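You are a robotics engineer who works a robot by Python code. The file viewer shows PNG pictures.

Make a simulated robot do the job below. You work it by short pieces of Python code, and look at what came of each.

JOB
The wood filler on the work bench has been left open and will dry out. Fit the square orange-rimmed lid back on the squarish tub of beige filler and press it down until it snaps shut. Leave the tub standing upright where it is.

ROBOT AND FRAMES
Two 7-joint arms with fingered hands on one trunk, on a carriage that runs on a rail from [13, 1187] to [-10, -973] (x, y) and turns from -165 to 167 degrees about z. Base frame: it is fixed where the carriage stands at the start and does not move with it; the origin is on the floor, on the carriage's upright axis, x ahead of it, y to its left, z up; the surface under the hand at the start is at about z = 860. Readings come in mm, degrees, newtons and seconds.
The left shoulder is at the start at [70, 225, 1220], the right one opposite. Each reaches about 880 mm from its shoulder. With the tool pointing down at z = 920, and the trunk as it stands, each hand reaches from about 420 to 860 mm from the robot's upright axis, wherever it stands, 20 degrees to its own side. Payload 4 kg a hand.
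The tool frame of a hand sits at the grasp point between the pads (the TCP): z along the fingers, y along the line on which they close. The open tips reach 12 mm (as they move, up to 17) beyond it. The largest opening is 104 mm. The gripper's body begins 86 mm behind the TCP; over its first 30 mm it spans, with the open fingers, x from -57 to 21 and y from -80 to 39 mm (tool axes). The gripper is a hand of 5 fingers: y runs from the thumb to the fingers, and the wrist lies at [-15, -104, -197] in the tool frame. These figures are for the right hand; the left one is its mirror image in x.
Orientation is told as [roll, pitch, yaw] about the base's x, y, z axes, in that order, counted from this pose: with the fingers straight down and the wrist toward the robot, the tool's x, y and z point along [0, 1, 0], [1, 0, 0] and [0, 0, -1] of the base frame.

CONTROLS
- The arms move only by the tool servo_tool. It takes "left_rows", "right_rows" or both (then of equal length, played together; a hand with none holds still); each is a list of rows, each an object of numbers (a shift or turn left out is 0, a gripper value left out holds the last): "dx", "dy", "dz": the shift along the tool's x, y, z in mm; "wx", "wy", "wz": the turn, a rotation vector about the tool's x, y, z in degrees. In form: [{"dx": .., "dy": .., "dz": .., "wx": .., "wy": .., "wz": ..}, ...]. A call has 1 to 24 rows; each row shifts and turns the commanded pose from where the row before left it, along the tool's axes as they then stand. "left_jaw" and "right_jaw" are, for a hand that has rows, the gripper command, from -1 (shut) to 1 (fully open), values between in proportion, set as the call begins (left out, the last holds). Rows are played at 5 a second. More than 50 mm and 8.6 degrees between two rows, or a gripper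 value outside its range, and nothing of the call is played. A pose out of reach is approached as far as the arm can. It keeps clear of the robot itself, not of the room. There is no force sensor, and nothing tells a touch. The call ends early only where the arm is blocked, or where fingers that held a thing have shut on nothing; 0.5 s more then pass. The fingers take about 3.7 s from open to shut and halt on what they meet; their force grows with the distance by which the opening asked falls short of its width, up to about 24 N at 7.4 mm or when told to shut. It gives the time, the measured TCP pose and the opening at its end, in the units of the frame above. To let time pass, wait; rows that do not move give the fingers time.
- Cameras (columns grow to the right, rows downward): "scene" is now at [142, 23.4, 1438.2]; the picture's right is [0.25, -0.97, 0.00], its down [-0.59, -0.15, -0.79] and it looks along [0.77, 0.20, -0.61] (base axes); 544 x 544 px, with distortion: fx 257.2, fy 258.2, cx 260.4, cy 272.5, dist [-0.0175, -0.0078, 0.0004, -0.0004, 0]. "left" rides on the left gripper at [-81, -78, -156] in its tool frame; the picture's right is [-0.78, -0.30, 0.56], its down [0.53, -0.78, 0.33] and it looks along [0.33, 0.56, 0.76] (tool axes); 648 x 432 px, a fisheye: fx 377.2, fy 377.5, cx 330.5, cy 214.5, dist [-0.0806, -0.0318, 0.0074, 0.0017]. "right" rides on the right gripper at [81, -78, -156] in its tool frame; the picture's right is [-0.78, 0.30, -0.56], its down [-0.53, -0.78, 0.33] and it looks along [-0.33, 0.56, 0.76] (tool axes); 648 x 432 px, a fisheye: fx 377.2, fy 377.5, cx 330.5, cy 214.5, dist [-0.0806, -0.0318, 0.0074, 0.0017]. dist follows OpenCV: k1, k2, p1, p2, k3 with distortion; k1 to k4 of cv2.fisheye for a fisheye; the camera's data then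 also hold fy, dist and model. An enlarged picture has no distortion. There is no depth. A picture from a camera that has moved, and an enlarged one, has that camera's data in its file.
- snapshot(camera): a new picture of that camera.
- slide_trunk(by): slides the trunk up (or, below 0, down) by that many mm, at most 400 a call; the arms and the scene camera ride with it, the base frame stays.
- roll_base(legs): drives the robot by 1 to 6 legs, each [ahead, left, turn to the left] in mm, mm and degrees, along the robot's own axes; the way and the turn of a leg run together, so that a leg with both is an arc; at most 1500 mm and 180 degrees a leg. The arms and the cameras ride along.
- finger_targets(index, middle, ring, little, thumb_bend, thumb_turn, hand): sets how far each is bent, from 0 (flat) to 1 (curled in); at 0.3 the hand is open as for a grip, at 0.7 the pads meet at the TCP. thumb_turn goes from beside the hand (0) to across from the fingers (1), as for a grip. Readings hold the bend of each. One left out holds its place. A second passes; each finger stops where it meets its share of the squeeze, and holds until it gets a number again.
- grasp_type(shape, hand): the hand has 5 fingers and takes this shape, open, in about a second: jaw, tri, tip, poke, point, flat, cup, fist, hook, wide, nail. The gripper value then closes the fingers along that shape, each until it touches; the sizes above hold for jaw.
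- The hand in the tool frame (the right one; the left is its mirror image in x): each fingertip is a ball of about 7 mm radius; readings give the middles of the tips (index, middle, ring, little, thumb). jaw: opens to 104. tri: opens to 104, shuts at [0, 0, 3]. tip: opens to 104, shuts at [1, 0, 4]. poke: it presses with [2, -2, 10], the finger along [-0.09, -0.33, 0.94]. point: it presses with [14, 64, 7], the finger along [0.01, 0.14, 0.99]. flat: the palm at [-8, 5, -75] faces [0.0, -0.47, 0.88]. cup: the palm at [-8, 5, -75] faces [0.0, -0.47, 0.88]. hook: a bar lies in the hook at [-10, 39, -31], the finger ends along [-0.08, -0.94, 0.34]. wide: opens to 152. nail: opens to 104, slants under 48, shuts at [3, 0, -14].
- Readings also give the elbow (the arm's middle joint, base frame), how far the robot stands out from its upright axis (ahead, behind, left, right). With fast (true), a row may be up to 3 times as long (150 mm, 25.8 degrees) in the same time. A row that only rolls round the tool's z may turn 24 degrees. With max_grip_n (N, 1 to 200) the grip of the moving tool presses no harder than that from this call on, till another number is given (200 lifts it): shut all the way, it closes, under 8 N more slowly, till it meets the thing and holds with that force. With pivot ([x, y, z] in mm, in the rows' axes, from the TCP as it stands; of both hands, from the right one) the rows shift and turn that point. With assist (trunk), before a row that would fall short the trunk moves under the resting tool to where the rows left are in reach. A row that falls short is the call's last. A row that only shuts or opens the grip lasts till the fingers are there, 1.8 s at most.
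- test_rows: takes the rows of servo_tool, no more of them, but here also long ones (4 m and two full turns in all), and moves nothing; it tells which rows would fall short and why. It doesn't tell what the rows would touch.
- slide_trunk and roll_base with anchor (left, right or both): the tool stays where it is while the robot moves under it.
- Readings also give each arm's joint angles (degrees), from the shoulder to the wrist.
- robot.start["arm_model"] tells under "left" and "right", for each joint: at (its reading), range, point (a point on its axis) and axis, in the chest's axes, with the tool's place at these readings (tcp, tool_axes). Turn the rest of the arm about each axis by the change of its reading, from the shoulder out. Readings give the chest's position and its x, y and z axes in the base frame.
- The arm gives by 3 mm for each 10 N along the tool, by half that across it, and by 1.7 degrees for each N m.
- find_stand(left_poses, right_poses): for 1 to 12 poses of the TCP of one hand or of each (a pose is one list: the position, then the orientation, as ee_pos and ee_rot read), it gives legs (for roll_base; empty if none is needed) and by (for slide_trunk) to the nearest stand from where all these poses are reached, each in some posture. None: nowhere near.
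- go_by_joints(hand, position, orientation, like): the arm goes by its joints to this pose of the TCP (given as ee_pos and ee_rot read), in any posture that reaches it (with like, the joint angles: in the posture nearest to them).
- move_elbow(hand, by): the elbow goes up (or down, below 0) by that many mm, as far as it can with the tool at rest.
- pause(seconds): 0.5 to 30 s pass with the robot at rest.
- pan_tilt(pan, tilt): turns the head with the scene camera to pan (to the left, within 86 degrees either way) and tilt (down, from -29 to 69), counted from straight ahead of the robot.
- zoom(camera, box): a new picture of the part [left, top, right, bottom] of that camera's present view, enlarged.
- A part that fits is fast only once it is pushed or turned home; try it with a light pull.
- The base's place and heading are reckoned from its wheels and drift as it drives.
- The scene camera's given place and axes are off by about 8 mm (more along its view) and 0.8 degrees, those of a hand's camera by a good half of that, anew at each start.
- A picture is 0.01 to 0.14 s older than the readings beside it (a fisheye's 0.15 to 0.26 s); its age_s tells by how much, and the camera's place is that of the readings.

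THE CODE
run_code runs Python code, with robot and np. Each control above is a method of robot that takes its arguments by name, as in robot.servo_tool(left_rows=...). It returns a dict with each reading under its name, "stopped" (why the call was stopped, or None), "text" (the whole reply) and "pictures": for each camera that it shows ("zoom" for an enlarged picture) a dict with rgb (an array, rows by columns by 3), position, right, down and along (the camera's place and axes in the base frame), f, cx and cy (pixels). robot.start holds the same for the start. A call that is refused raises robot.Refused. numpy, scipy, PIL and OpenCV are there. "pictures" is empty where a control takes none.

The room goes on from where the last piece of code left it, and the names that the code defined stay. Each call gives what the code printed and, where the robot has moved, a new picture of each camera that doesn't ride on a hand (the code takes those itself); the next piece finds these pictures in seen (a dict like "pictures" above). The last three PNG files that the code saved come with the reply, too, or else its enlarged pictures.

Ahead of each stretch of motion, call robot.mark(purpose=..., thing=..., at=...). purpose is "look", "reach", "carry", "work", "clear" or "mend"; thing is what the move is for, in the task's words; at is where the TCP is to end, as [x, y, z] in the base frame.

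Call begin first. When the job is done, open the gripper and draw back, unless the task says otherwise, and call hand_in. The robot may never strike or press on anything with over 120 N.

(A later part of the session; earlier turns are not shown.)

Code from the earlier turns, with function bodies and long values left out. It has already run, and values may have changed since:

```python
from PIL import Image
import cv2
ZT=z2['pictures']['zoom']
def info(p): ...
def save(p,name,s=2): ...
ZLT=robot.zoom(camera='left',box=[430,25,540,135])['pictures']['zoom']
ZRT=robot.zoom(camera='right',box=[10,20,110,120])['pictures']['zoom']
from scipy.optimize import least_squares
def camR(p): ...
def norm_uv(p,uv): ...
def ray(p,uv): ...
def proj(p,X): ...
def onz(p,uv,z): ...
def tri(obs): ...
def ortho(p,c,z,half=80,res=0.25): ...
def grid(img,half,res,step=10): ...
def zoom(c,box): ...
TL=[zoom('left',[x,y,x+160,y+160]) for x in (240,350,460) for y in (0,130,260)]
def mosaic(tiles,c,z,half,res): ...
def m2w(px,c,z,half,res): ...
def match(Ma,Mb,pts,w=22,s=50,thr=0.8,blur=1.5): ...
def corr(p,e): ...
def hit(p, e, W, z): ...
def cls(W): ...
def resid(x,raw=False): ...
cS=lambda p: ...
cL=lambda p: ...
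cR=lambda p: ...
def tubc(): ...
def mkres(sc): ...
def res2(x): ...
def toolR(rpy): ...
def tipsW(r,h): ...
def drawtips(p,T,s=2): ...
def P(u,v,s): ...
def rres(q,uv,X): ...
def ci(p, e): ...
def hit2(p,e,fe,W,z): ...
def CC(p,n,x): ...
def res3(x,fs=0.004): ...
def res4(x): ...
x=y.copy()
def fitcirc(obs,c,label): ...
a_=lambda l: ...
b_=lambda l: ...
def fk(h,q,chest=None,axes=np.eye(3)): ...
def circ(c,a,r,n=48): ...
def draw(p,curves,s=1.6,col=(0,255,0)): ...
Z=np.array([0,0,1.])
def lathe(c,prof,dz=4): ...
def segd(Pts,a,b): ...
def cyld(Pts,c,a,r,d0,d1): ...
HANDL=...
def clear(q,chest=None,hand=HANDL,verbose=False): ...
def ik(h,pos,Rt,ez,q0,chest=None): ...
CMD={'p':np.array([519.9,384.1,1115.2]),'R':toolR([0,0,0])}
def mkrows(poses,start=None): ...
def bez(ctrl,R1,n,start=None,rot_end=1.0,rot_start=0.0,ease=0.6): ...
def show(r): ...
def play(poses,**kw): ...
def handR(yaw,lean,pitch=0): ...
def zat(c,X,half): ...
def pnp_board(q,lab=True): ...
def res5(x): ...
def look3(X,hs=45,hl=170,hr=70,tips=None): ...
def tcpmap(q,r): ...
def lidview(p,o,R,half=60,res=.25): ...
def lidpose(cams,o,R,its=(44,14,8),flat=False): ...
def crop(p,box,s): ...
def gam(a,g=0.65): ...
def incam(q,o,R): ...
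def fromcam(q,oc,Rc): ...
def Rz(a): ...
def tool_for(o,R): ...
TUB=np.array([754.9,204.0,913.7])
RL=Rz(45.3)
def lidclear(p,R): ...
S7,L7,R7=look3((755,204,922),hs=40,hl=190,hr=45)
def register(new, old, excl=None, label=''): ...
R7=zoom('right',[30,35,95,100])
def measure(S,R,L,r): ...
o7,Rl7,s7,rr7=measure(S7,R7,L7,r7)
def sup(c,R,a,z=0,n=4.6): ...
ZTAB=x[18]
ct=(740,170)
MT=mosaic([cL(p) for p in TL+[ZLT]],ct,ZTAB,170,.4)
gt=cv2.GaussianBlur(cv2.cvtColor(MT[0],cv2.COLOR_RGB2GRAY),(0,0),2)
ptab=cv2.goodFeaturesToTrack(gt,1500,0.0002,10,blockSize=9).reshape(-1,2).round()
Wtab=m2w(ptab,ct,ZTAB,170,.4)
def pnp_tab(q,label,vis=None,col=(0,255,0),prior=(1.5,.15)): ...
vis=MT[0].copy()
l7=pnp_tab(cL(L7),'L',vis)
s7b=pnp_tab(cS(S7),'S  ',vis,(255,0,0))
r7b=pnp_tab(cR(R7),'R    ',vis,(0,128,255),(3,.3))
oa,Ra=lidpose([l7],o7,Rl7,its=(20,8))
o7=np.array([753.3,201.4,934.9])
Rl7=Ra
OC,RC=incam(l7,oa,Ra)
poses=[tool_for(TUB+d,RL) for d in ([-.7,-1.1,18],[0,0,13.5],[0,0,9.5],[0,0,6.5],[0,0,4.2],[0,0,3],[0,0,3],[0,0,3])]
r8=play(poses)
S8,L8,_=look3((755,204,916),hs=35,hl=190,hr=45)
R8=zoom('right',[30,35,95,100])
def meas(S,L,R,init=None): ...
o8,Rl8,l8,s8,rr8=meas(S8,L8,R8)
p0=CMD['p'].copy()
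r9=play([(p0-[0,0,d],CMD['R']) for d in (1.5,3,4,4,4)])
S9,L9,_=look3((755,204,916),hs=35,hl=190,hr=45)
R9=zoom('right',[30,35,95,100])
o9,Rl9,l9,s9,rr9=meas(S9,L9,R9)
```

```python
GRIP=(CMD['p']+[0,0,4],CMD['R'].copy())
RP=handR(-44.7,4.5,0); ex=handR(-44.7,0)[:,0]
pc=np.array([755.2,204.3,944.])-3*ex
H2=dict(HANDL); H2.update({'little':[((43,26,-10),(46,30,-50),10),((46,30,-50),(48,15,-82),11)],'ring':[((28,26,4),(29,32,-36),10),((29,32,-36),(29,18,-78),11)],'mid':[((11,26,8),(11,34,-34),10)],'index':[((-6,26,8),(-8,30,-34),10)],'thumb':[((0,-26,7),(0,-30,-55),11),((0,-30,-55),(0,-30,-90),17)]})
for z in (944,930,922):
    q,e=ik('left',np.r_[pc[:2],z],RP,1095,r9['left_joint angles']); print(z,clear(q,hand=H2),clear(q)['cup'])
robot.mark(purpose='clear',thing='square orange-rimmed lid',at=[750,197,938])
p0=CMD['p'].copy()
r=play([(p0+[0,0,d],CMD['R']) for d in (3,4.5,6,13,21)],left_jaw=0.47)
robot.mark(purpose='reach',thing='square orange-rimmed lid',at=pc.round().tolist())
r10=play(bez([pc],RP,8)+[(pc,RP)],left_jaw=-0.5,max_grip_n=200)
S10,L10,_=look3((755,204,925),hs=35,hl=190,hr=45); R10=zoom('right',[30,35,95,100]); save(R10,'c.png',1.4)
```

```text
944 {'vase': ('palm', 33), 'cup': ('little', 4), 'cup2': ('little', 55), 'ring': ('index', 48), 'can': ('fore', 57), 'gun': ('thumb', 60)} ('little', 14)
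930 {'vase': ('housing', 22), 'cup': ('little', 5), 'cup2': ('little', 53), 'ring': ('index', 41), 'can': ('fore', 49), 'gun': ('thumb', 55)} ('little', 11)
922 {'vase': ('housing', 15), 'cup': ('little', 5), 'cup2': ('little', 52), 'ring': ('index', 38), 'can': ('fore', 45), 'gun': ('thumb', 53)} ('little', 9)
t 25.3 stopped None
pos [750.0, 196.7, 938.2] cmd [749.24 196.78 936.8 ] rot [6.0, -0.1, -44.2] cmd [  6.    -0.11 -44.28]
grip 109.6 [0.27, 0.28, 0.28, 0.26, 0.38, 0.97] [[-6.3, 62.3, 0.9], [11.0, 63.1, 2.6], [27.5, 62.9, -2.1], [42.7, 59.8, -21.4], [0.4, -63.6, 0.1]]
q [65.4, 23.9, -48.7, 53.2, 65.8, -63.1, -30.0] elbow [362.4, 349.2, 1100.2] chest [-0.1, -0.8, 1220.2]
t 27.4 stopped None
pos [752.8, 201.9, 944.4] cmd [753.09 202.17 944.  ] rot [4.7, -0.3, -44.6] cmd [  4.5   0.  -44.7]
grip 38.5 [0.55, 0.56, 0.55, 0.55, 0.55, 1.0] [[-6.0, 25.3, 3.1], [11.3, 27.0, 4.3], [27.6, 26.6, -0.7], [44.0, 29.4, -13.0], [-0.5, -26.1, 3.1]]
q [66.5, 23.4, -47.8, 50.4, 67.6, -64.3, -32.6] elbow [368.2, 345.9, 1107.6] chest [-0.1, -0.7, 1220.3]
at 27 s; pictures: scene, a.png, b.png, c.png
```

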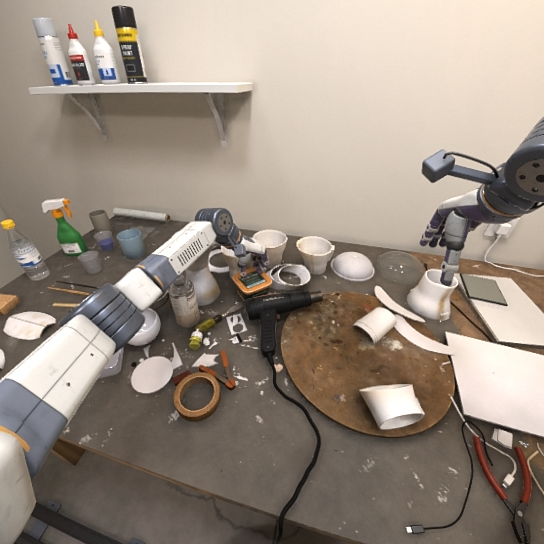

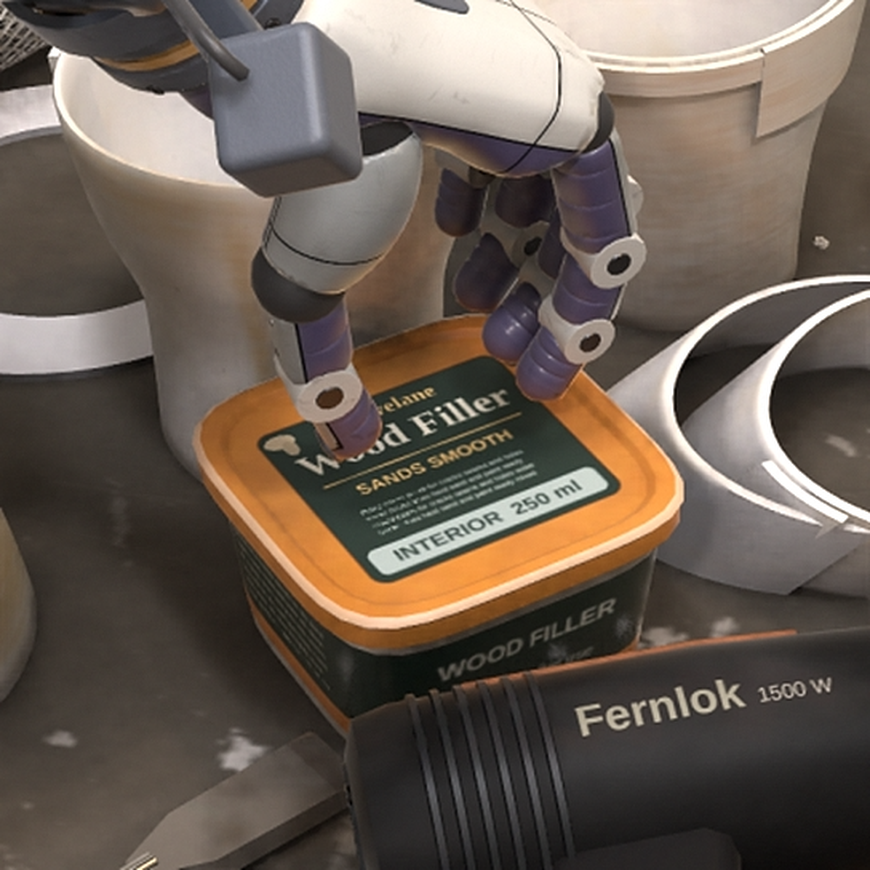

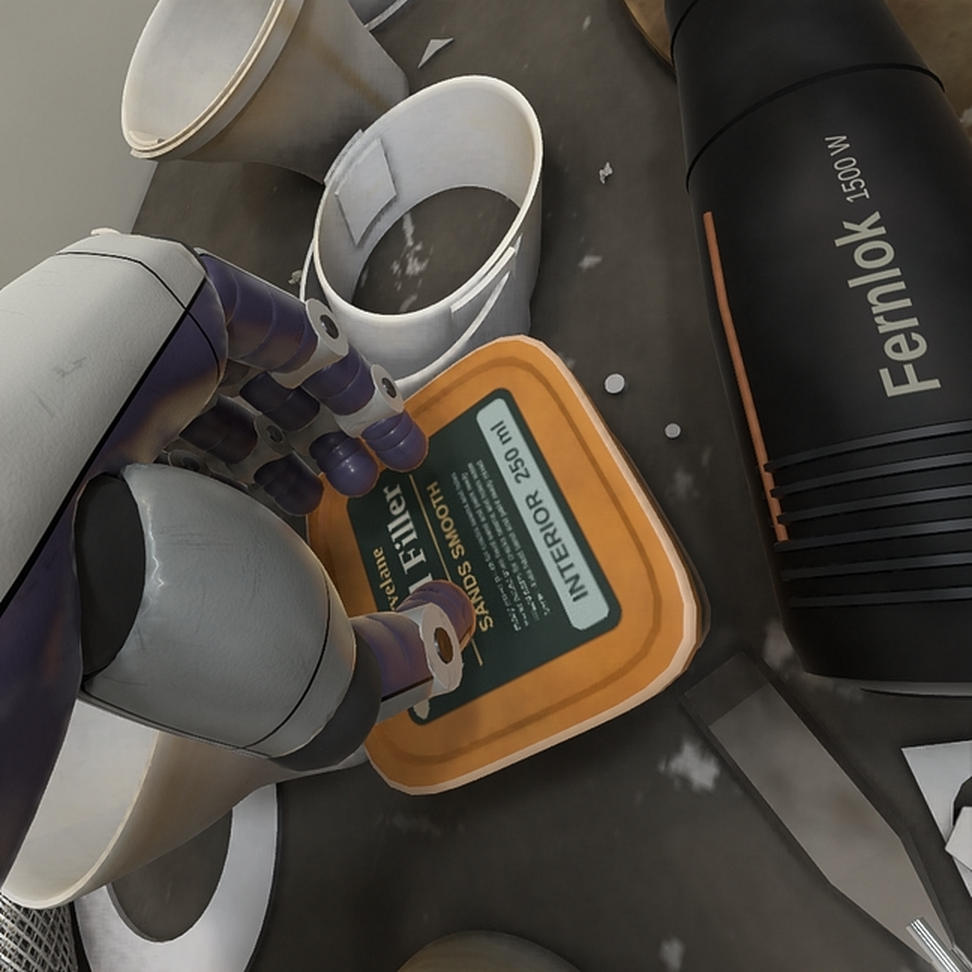

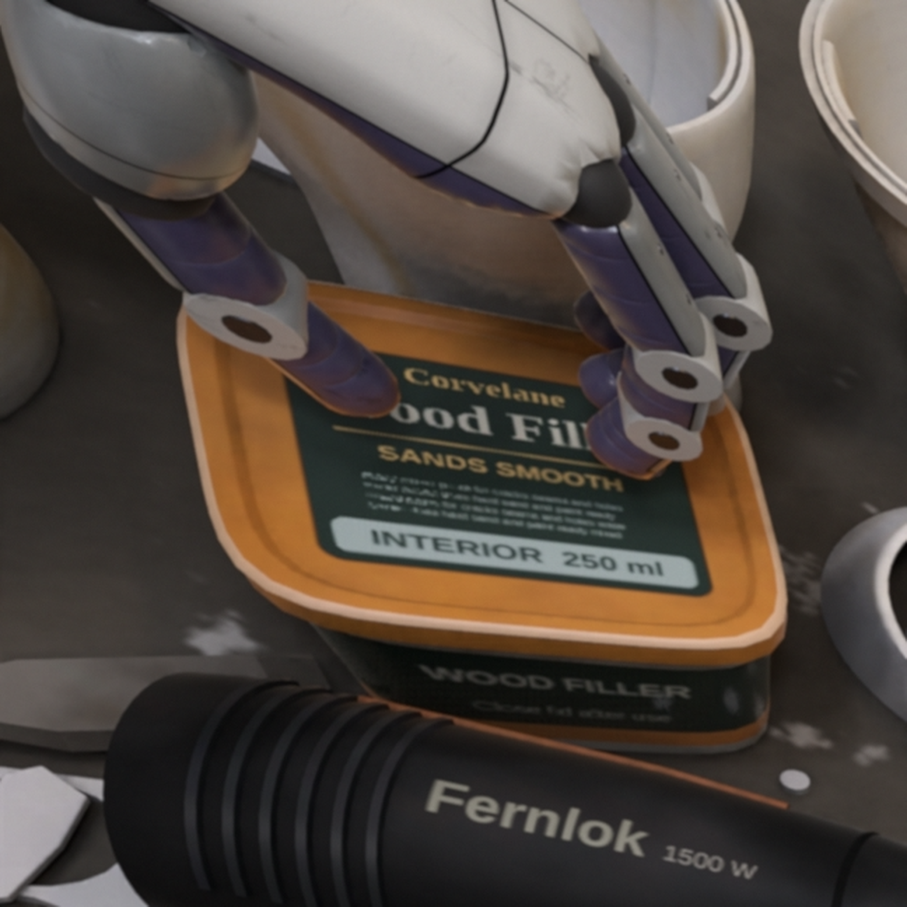

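```python
o10,Rl10,*_=meas(S10,L10,R10,(o9,Rl9))
assert np.linalg.norm((o10-TUB)[:2])<1.6
robot.mark(purpose='work',thing='square orange-rimmed lid',at=[753,202,917])
r11=play([(np.r_[pc[:2]-0.5,z],RP) for z in (939,933,929,926,923,920,917,917,917)])
S11,L11,_=look3((755,204,920),hs=35,hl=190,hr=45); R11=zoom('right',[30,35,95,100]); save(R11,'c.png',1.4)
o11,Rl11,*_=meas(S11,L11,R11,(o10,Rl10))
```

```text
L 43 of 63 shift [-0.43  1.84  0.  ] e [ 0.3  -1.57  0.5   0.04 -0.01  0.03] med 0.17595899986412808
S reg 40 [0.14 0.11] 0.17
R reg 10 [ 3.15 -0.63] 1.07
lid [754.6  204.81 917.11] [ 0.01  0.14 45.71] n [53] med 0.01
lid [754.35 204.59 917.26] [ 0.12  0.1  45.71] n [65, 56] med 0.038
offsets [-0.3   0.81  3.41] [-0.55  0.59  3.56]
t 29.6 stopped None
pos [752.2, 200.4, 931.2] cmd [752.59 201.67 917.  ] rot [4.6, -0.5, -44.6] cmd [  4.5   0.  -44.7]
grip 35.9 [0.56, 0.56, 0.55, 0.55, 0.57, 1.0] [[-6.0, 24.7, 3.8], [11.3, 27.0, 4.3], [27.6, 26.6, -0.7], [44.0, 29.4, -13.0], [0.2, -27.3, 3.1]]
q [65.7, 22.4, -47.4, 48.3, 67.6, -62.7, -34.1] elbow [365.5, 340.8, 1098.5] chest [-3.6, -1.2, 1218.6]
L 40 of 65 shift [-0.44  2.05  0.  ] e [ 0.86 -1.44  0.79  0.07 -0.09 -0.09] med 0.16617153291097125
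S reg 40 [0.11 0.13] 0.27
R reg 9 [ 2.07 -0.92] 0.72
lid [754.85 204.15 915.77] [-0.01 -0.06 45.62] n [53] med 0.009
lid [754.15 204.04 917.47] [ 0.02 -0.13 45.59] n [55, 53] med 0.053
offsets [-0.05  0.15  2.07] [-0.75  0.04  3.77]
at 30 s; pictures: scene, a.png, b.png, c.png
```

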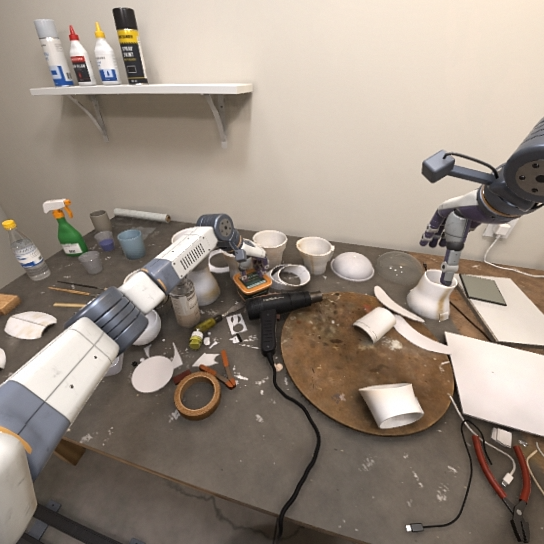

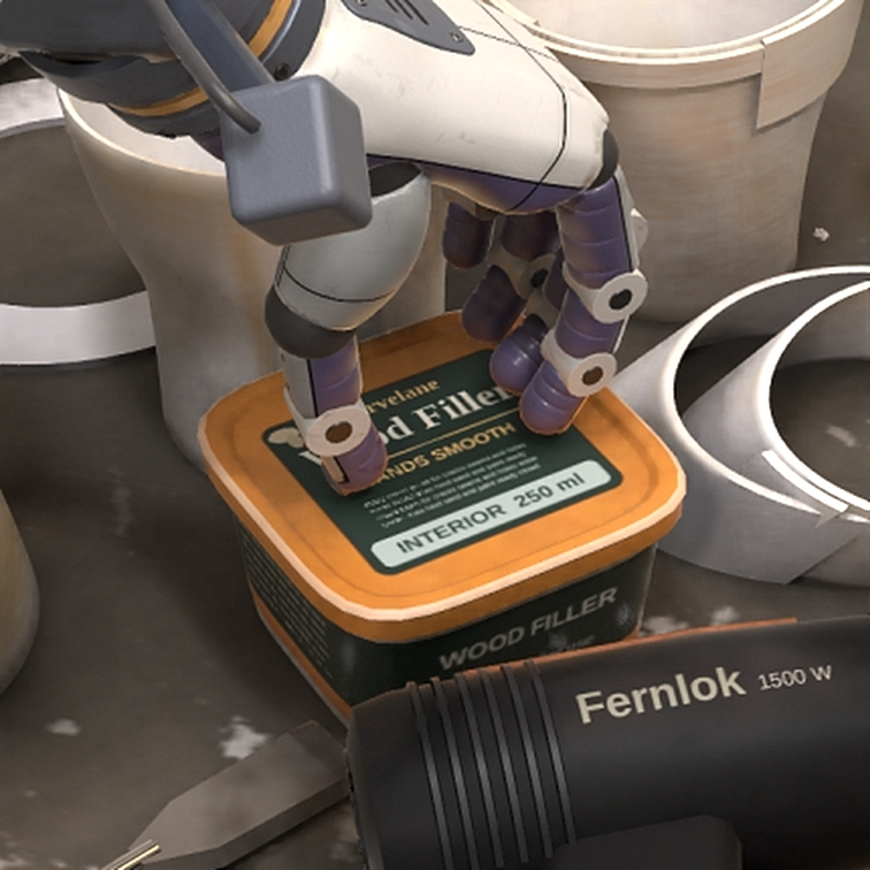

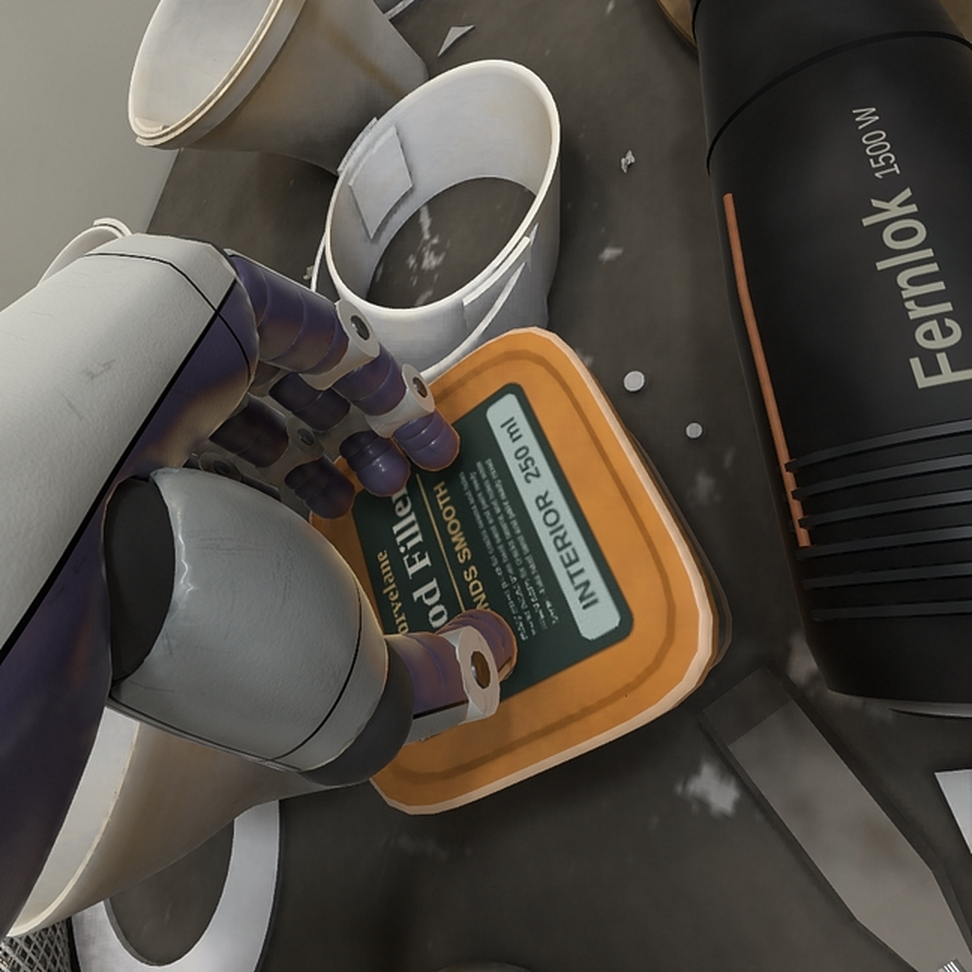

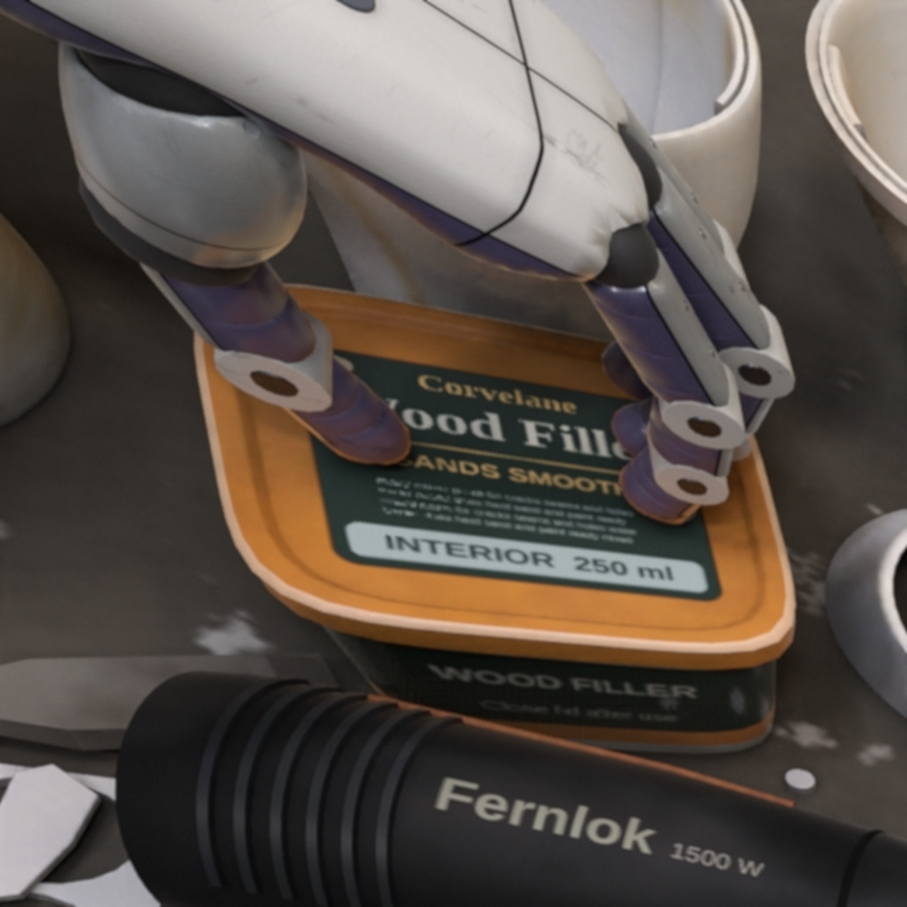

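```python
def faceview(p,ang,res=.2):
    # view on the plane of the tub's face with outward normal at angle ang
    n=np.array([np.cos(np.radians(ang)),np.sin(np.radians(ang)),0]); R=np.stack([Z,np.cross(n,Z),n],1)
    return lidview(p,TUB+n*48+[0,0,-10],R,60,res)[0]
def shift(a,b,box,s=20):
    ga=cv2.GaussianBlur(cv2.cvtColor(a,cv2.COLOR_RGB2GRAY).astype(np.float32),(0,0),1.2);gb=cv2.GaussianBlur(cv2.cvtColor(b,cv2.COLOR_RGB2GRAY).astype(np.float32),(0,0),1.2)
    x0,y0,x1,y1=box; r=cv2.matchTemplate(gb[y0-s:y1+s,x0-s:x1+s],ga[y0:y1,x0:x1],cv2.TM_CCOEFF_NORMED); _,mx,_,(u,v)=cv2.minMaxLoc(r)
    if min(u,v)<1 or max(u,v)>2*s-1: return np.array([np.nan,np.nan])
    du=0.5*(r[v,u-1]-r[v,u+1])/(r[v,u-1]-2*r[v,u]+r[v,u+1]); dv=0.5*(r[v-1,u]-r[v+1,u])/(r[v-1,u]-2*r[v,u]+r[v+1,u])
    return np.array([u-s+du,v-s+dv])*.2
FS=[faceview(register(cS(p),cS(ZT)),225.3) for p in (S8,S9,S10,S11)]; FR=[faceview(cR(p),225.3) for p in (R8,R9,R10,R11)]
Image.fromarray(np.vstack([np.hstack(FS[1:]),np.hstack(FR[1:])])).save('a.png')
for F,bt,bl in ((FS,(180,325,440,380),(110,140,470,200)),(FR,(170,335,440,390),(140,140,470,210))):
    for f in F: print('tub',shift(F[1],f,bt),'lid-tub',shift(F[1],f,bl)-shift(F[1],f,bt))
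```

```text
reg 44 [0.09 0.16] 0.26
 reg 41 [0.13 0.11] 0.23
 reg 40 [0.14 0.11] 0.17
 reg 40 [0.11 0.13] 0.27
tub [-0.02 -0.01] lid-tub [-0.02 -0.27]
tub [-0. -0.] lid-tub [-0.  0.]
tub [-0.01 -0.01] lid-tub [-0.78 -0.41]
tub [0.05 0.07] lid-tub [-0.37  1.01]
tub [-2.51  3.16] lid-tub [-0.25 -0.43]
tub [ 0. -0.] lid-tub [0.   0.01]
tub [-1.75  1.55] lid-tub [-0.77 -0.48]
tub [-1.37  1.9 ] lid-tub [-0.64  0.74]
at 30 s; pictures: a.png
```

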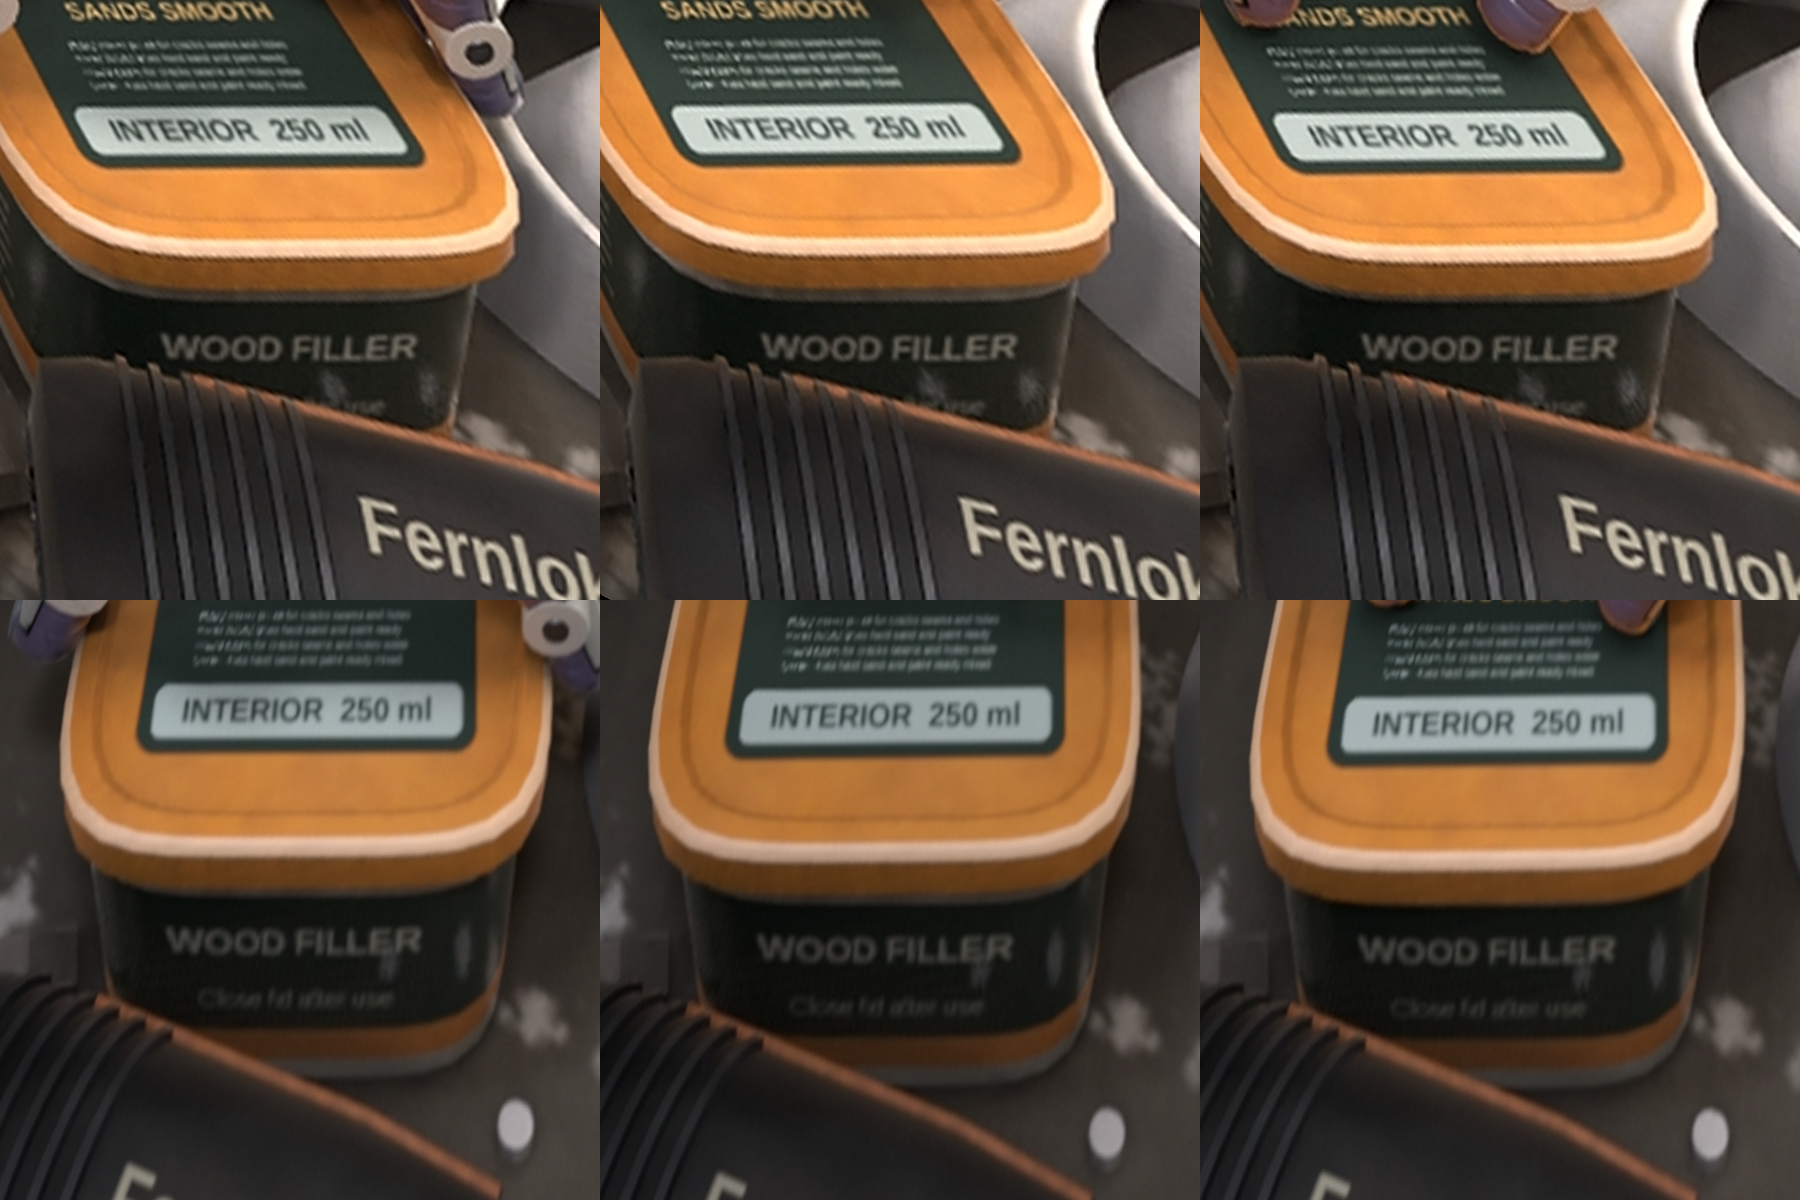

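```python
robot.mark(purpose='work',thing='square orange-rimmed lid',at=[753,202,910])
r12=play([(np.r_[pc[:2]-0.5,z],RP) for z in (915,912.5,910,910,910,910)])
def check(X=(755,204,920)):
    S,L,_=look3(X,hs=35,hl=190,hr=45); R=zoom('right',[30,35,95,100]); save(R,'c.png',1.4)
    fs=faceview(register(cS(S),cS(ZT)),225.3); fr=faceview(cR(R),225.3)
    for F,f,bt,bl in ((FS,fs,(180,325,440,380),(110,140,470,200)),(FR,fr,(170,335,440,390),(140,140,470,210))):
        print('tub',shift(F[1],f,bt,40),'lid-tub',shift(F[1],f,bl,40)-shift(F[1],f,bt,40))
    l=pnp_tab(cL(L),'L'); lidpose([l],o11,Rl11,its=(24,8))
    return S,L,R
S12,L12,R12=check()
```

```text
t 31.0 stopped None
pos [751.7, 200.0, 930.7] cmd [752.59 201.67 910.  ] rot [4.7, -0.7, -44.7] cmd [  4.5   0.  -44.7]
grip 39.3 [0.56, 0.56, 0.55, 0.55, 0.55, 1.0] [[-6.6, 26.0, 4.2], [11.3, 27.0, 4.3], [27.6, 26.6, -0.7], [44.0, 29.4, -13.0], [0.9, -26.9, 2.6]]
q [65.5, 22.3, -47.2, 48.1, 67.7, -62.4, -34.7] elbow [366.8, 341.2, 1099.2] chest [-5.3, -1.0, 1219.7]
 reg 42 [0.07 0.09] 0.25
tub [0.09 0.04] lid-tub [-0.35  1.07]
tub [-1.33  2.3 ] lid-tub [-0.47  0.88]
L 39 of 63 shift [0.3 1.2 0. ] e [ 0.9  -1.52  0.84 -0.09 -0.03 -0.03] med 0.14206799479943208
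lid [754.91 204.23 915.67] [-0.09 -0.04 45.58] n [53] med 0.011
at 31 s; pictures: scene, a.png, b.png, c.png
```

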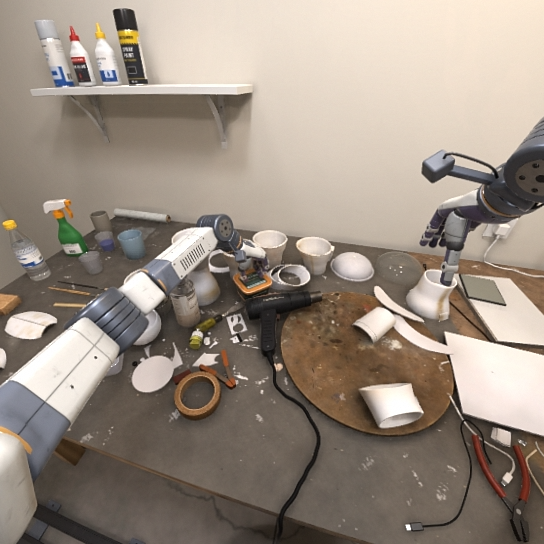

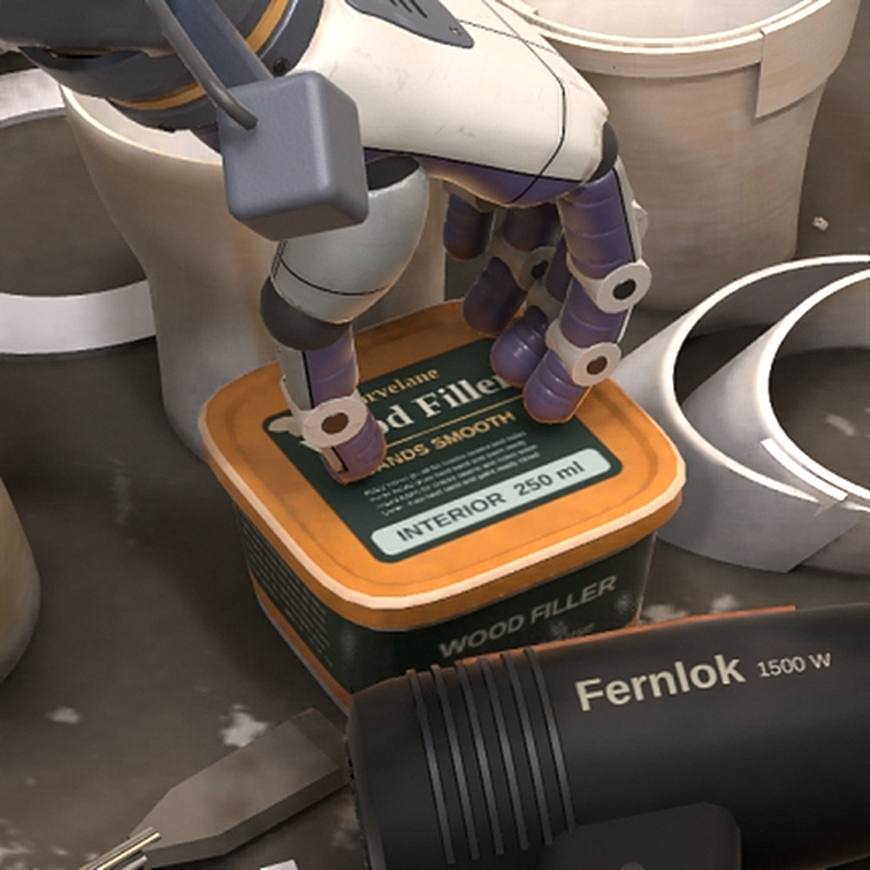

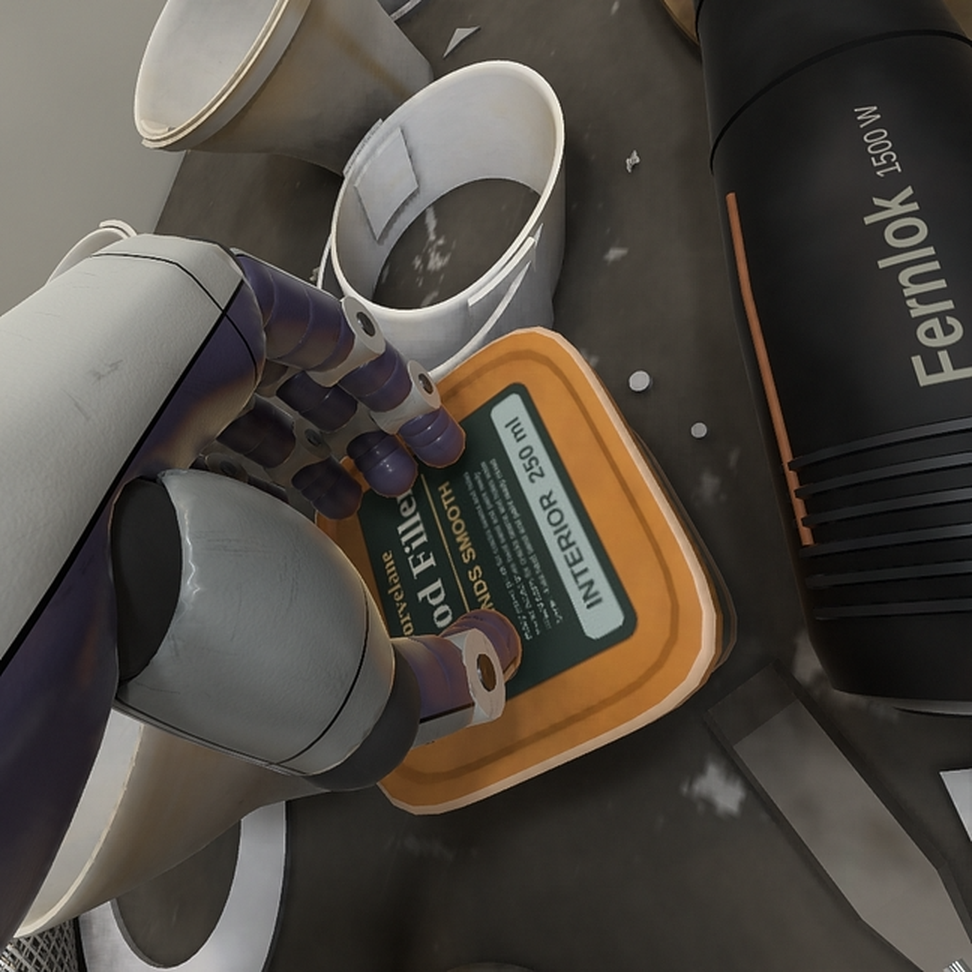

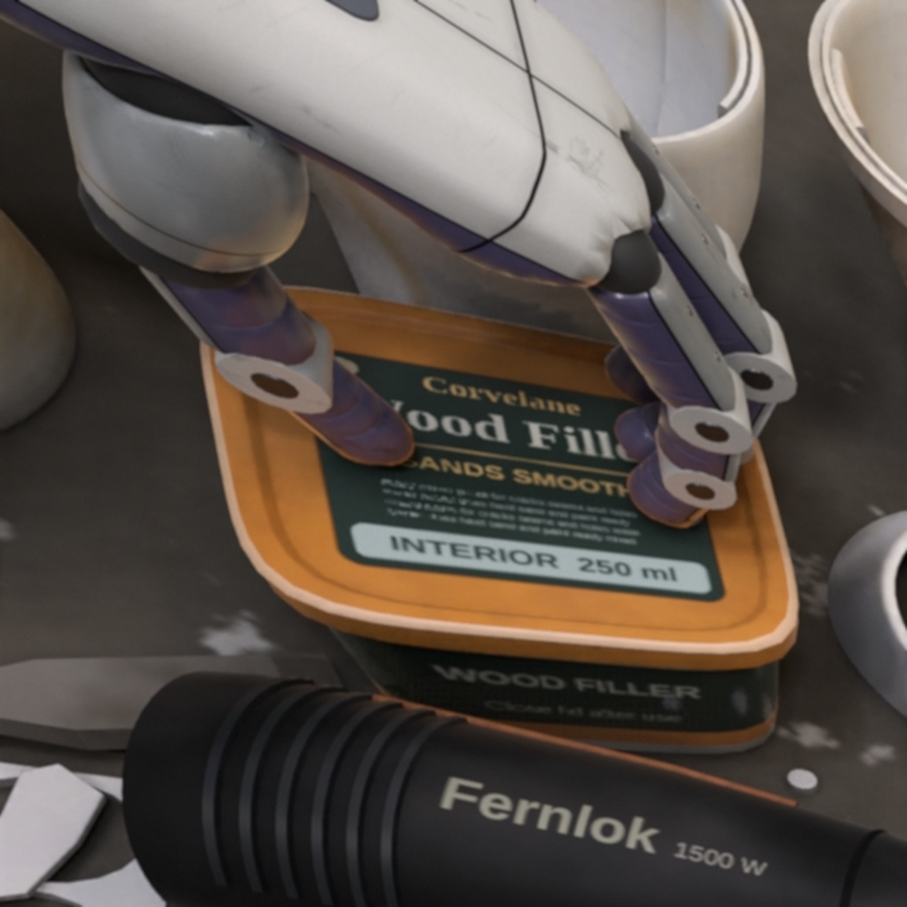

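```python
gp=np.r_[GRIP[0][:2],917.0]; gR=GRIP[1]
robot.mark(purpose='reach',thing='square orange-rimmed lid',at=gp.round().tolist())
r=play([(np.r_[pc[:2]-0.5,z],RP) for z in (916,925,933,938)])
r13=play(bez([np.r_[gp[:2],938]],gR,9),left_jaw=0.47)
S13,L13,R13=check()
q,e=ik('left',gp+[0,0,1],gR,1090,r9['left_joint angles']); print(clear(q))
```

```text
t 32.3 stopped None
pos [752.8, 201.2, 938.4] cmd [752.59 201.67 938.  ] rot [4.4, 0.2, -44.7] cmd [  4.5   0.  -44.7]
grip 37.5 [0.55, 0.56, 0.55, 0.55, 0.56, 1.0] [[-5.9, 26.7, 3.9], [11.3, 27.0, 4.3], [27.6, 26.6, -0.7], [44.0, 29.4, -13.0], [1.1, -26.4, 3.6]]
q [66.1, 22.9, -47.1, 49.5, 67.3, -64.3, -33.3] elbow [365.0, 342.2, 1103.2] chest [-0.8, 0.1, 1218.5]
t 34.3 stopped None
pos [749.2, 197.0, 940.2] cmd [749.24 196.78 938.  ] rot [6.0, -0.3, -44.1] cmd [  6.    -0.11 -44.28]
grip 107.7 [0.3, 0.28, 0.28, 0.25, 0.37, 0.97] [[-5.7, 57.6, 2.9], [11.4, 63.1, 2.3], [27.0, 63.0, -1.3], [42.6, 60.8, -22.1], [0.3, -63.1, -0.4]]
q [65.8, 24.5, -50.1, 53.6, 66.9, -62.5, -29.6] elbow [362.2, 351.2, 1099.6] chest [-0.8, 0.1, 1218.4]
 reg 44 [0.09 0.19] 0.29
tub [0.06 0.03] lid-tub [-0.37  0.85]
tub [-2.02  1.03] lid-tub [-0.38  0.78]
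L 36 of 63 shift [ 1.93 -0.77  0.  ] e [ 1.02  0.56  0.34 -0.07  0.1  -0.03] med 0.21821177780158968
lid [754.95 203.92 916.03] [ 0.14 -0.02 45.67] n [74] med 0.007
{'vase': ('housing', 22), 'cup': ('little', 15), 'cup2': ('little', 40), 'ring': ('index', 9), 'can': ('fore', 44), 'gun': ('thumb', 46)}
at 34 s; pictures: scene, a.png, b.png, c.png
```

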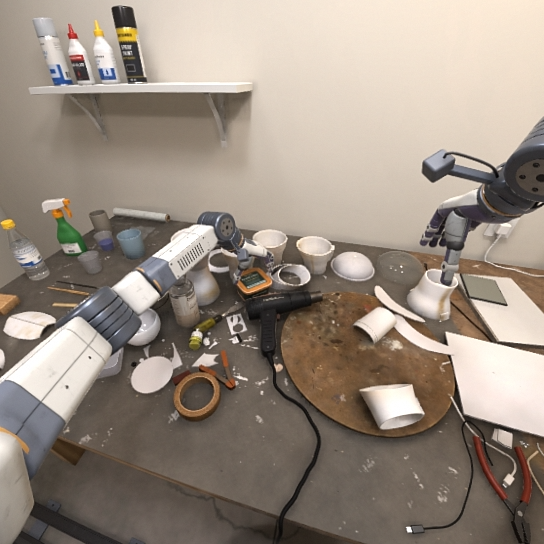

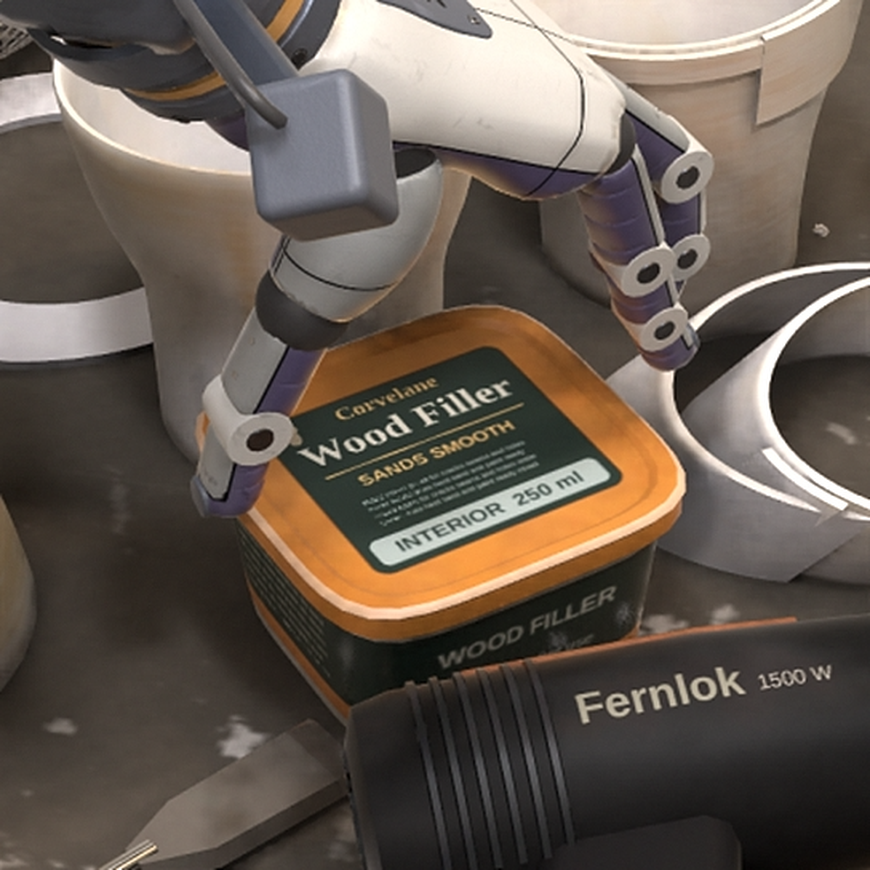

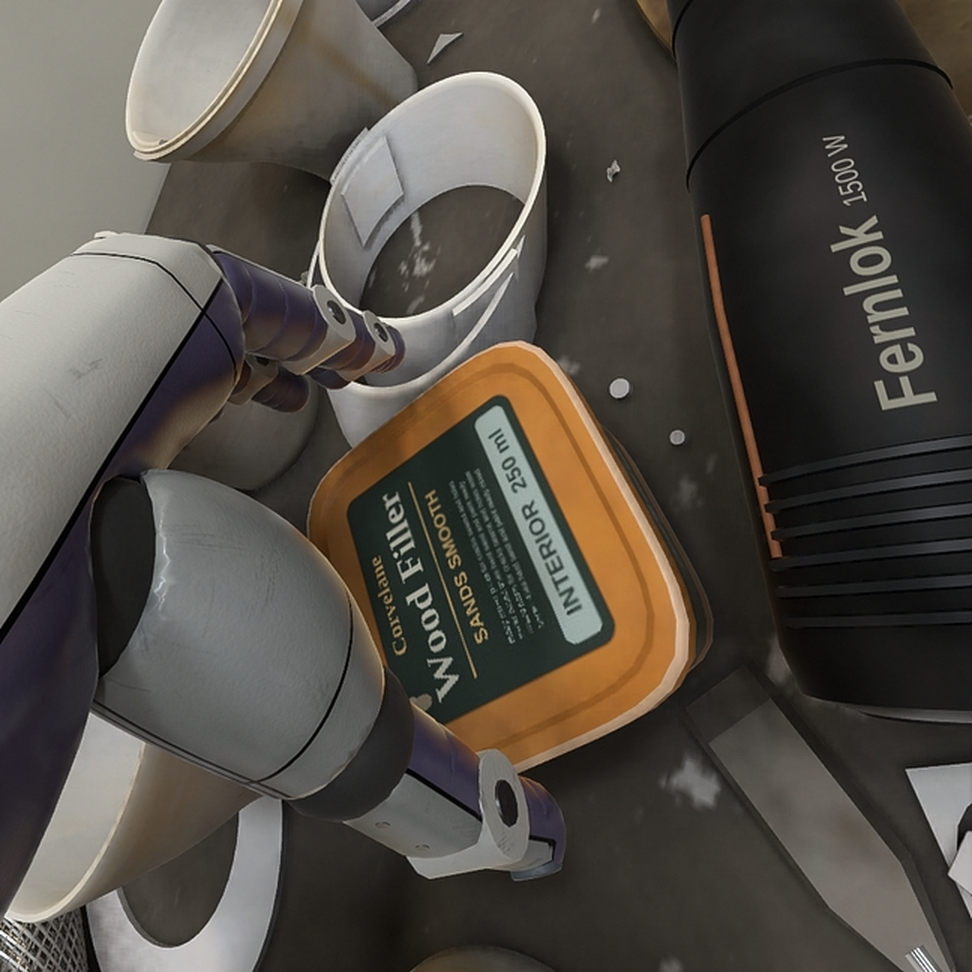

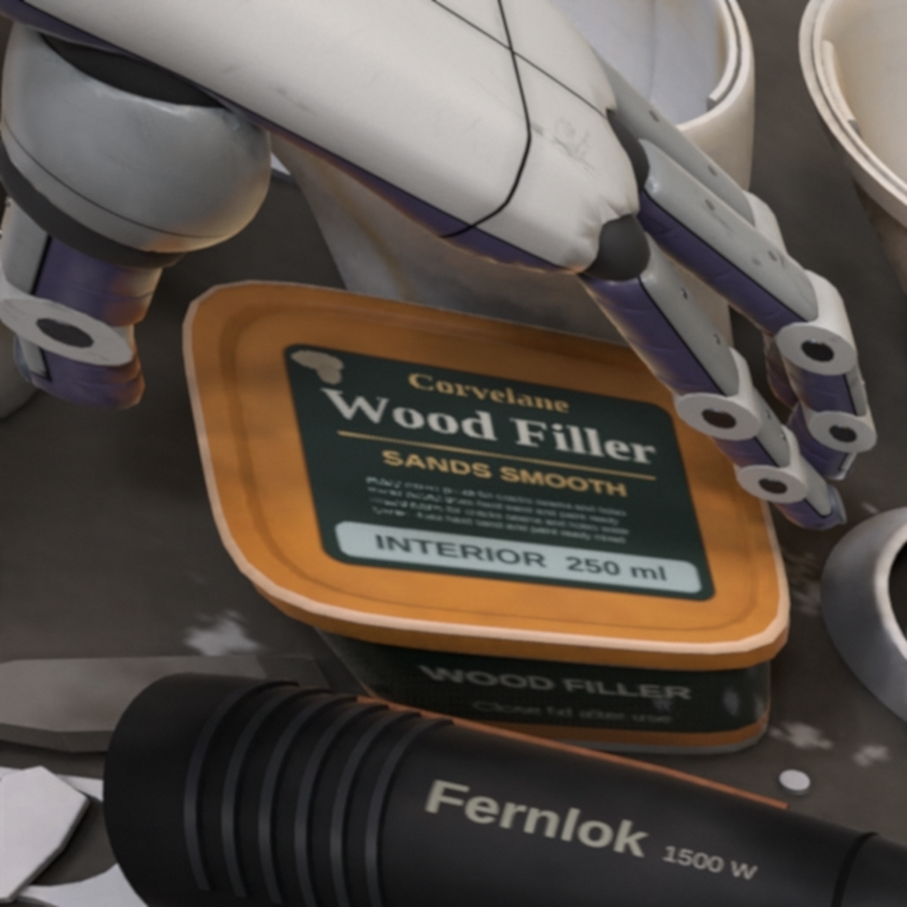

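```python
robot.mark(purpose='reach',thing='square orange-rimmed lid',at=gp.round().tolist())
r=play(bez([gp],gR,4),left_jaw=0.52)
r14=play([(gp,gR)]*2,left_jaw=0.25,max_grip_n=5)
check()
robot.mark(purpose='work',thing='square orange-rimmed lid',at=(gp+[0,0,5]).round().tolist())
r15=play([(gp+[0,0,d],gR) for d in (1.5,3.2,5,5,5)])
S15,L15,R15=check()
```

```text
t 35.5 stopped None
pos [749.5, 195.9, 919.0] cmd [749.24 196.78 917.  ] rot [6.0, -0.3, -44.2] cmd [  6.    -0.11 -44.28]
grip 110.7 [0.28, 0.27, 0.26, 0.22, 0.38, 0.97] [[-5.8, 60.6, 2.1], [11.1, 65.4, 0.4], [27.1, 65.5, -3.5], [43.6, 63.2, -22.5], [0.3, -64.8, -1.1]]
q [64.2, 23.8, -50.0, 52.1, 66.7, -60.5, -31.0] elbow [363.1, 346.1, 1092.1] chest [-0.6, 0.0, 1218.4]
t 36.6 stopped None
pos [748.7, 197.7, 918.2] cmd [749.24 196.78 917.  ] rot [5.9, -0.1, -44.1] cmd [  6.    -0.11 -44.28]
grip 99.9 [0.33, 0.32, 0.34, 0.37, 0.33, 0.97] [[-6.3, 54.7, 4.3], [10.9, 56.0, 4.0], [27.2, 53.9, -0.1], [42.5, 52.3, -15.8], [0.1, -61.9, 0.2]]
q [64.3, 23.9, -50.0, 52.2, 66.7, -60.7, -31.0] elbow [358.3, 349.2, 1094.9] chest [-1.1, 0.2, 1218.4]
 reg 30 [0.12 0.12] 0.27
tub [-2.37 -0.13] lid-tub [-0.07  0.92]
tub [-4.25  0.95] lid-tub [0.2  0.83]
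L 41 of 57 shift [1.56 1.45 0.  ] e [ 1.85 -1.04 -0.45  0.04 -0.05 -0.04] med 0.09190952680312038
lid [753.48 205.86 916.12] [ 0.07  0.06 45.09] n [54] med 0.008
t 37.6 stopped None
pos [748.6, 196.8, 921.2] cmd [749.24 196.78 922.  ] rot [5.8, -0.2, -44.1] cmd [  6.    -0.11 -44.28]
grip 99.9 [0.33, 0.32, 0.34, 0.37, 0.33, 0.97] [[-5.5, 55.4, 3.0], [10.9, 56.0, 4.0], [27.2, 53.9, -0.1], [43.0, 51.2, -16.0], [-0.1, -60.9, 1.0]]
q [64.4, 24.1, -49.9, 52.7, 66.6, -61.0, -30.6] elbow [361.3, 350.2, 1092.4] chest [-0.4, 0.3, 1218.4]
 reg 34 [0.12 0.15] 0.28
tub [-0.82 -0.95] lid-tub [-0.5   0.63]
tub [-3.27  0.35] lid-tub [-0.32  0.59]
L 39 of 57 shift [1.89 1.54 0.  ] e [ 1.5  -1.8   0.25 -0.08  0.1   0.01] med 0.1557299476033919
lid [754.12 204.87 916.4 ] [-0.33  0.5  45.04] n [57] med 0.012
at 38 s; pictures: scene, a.png, b.png, c.png
```

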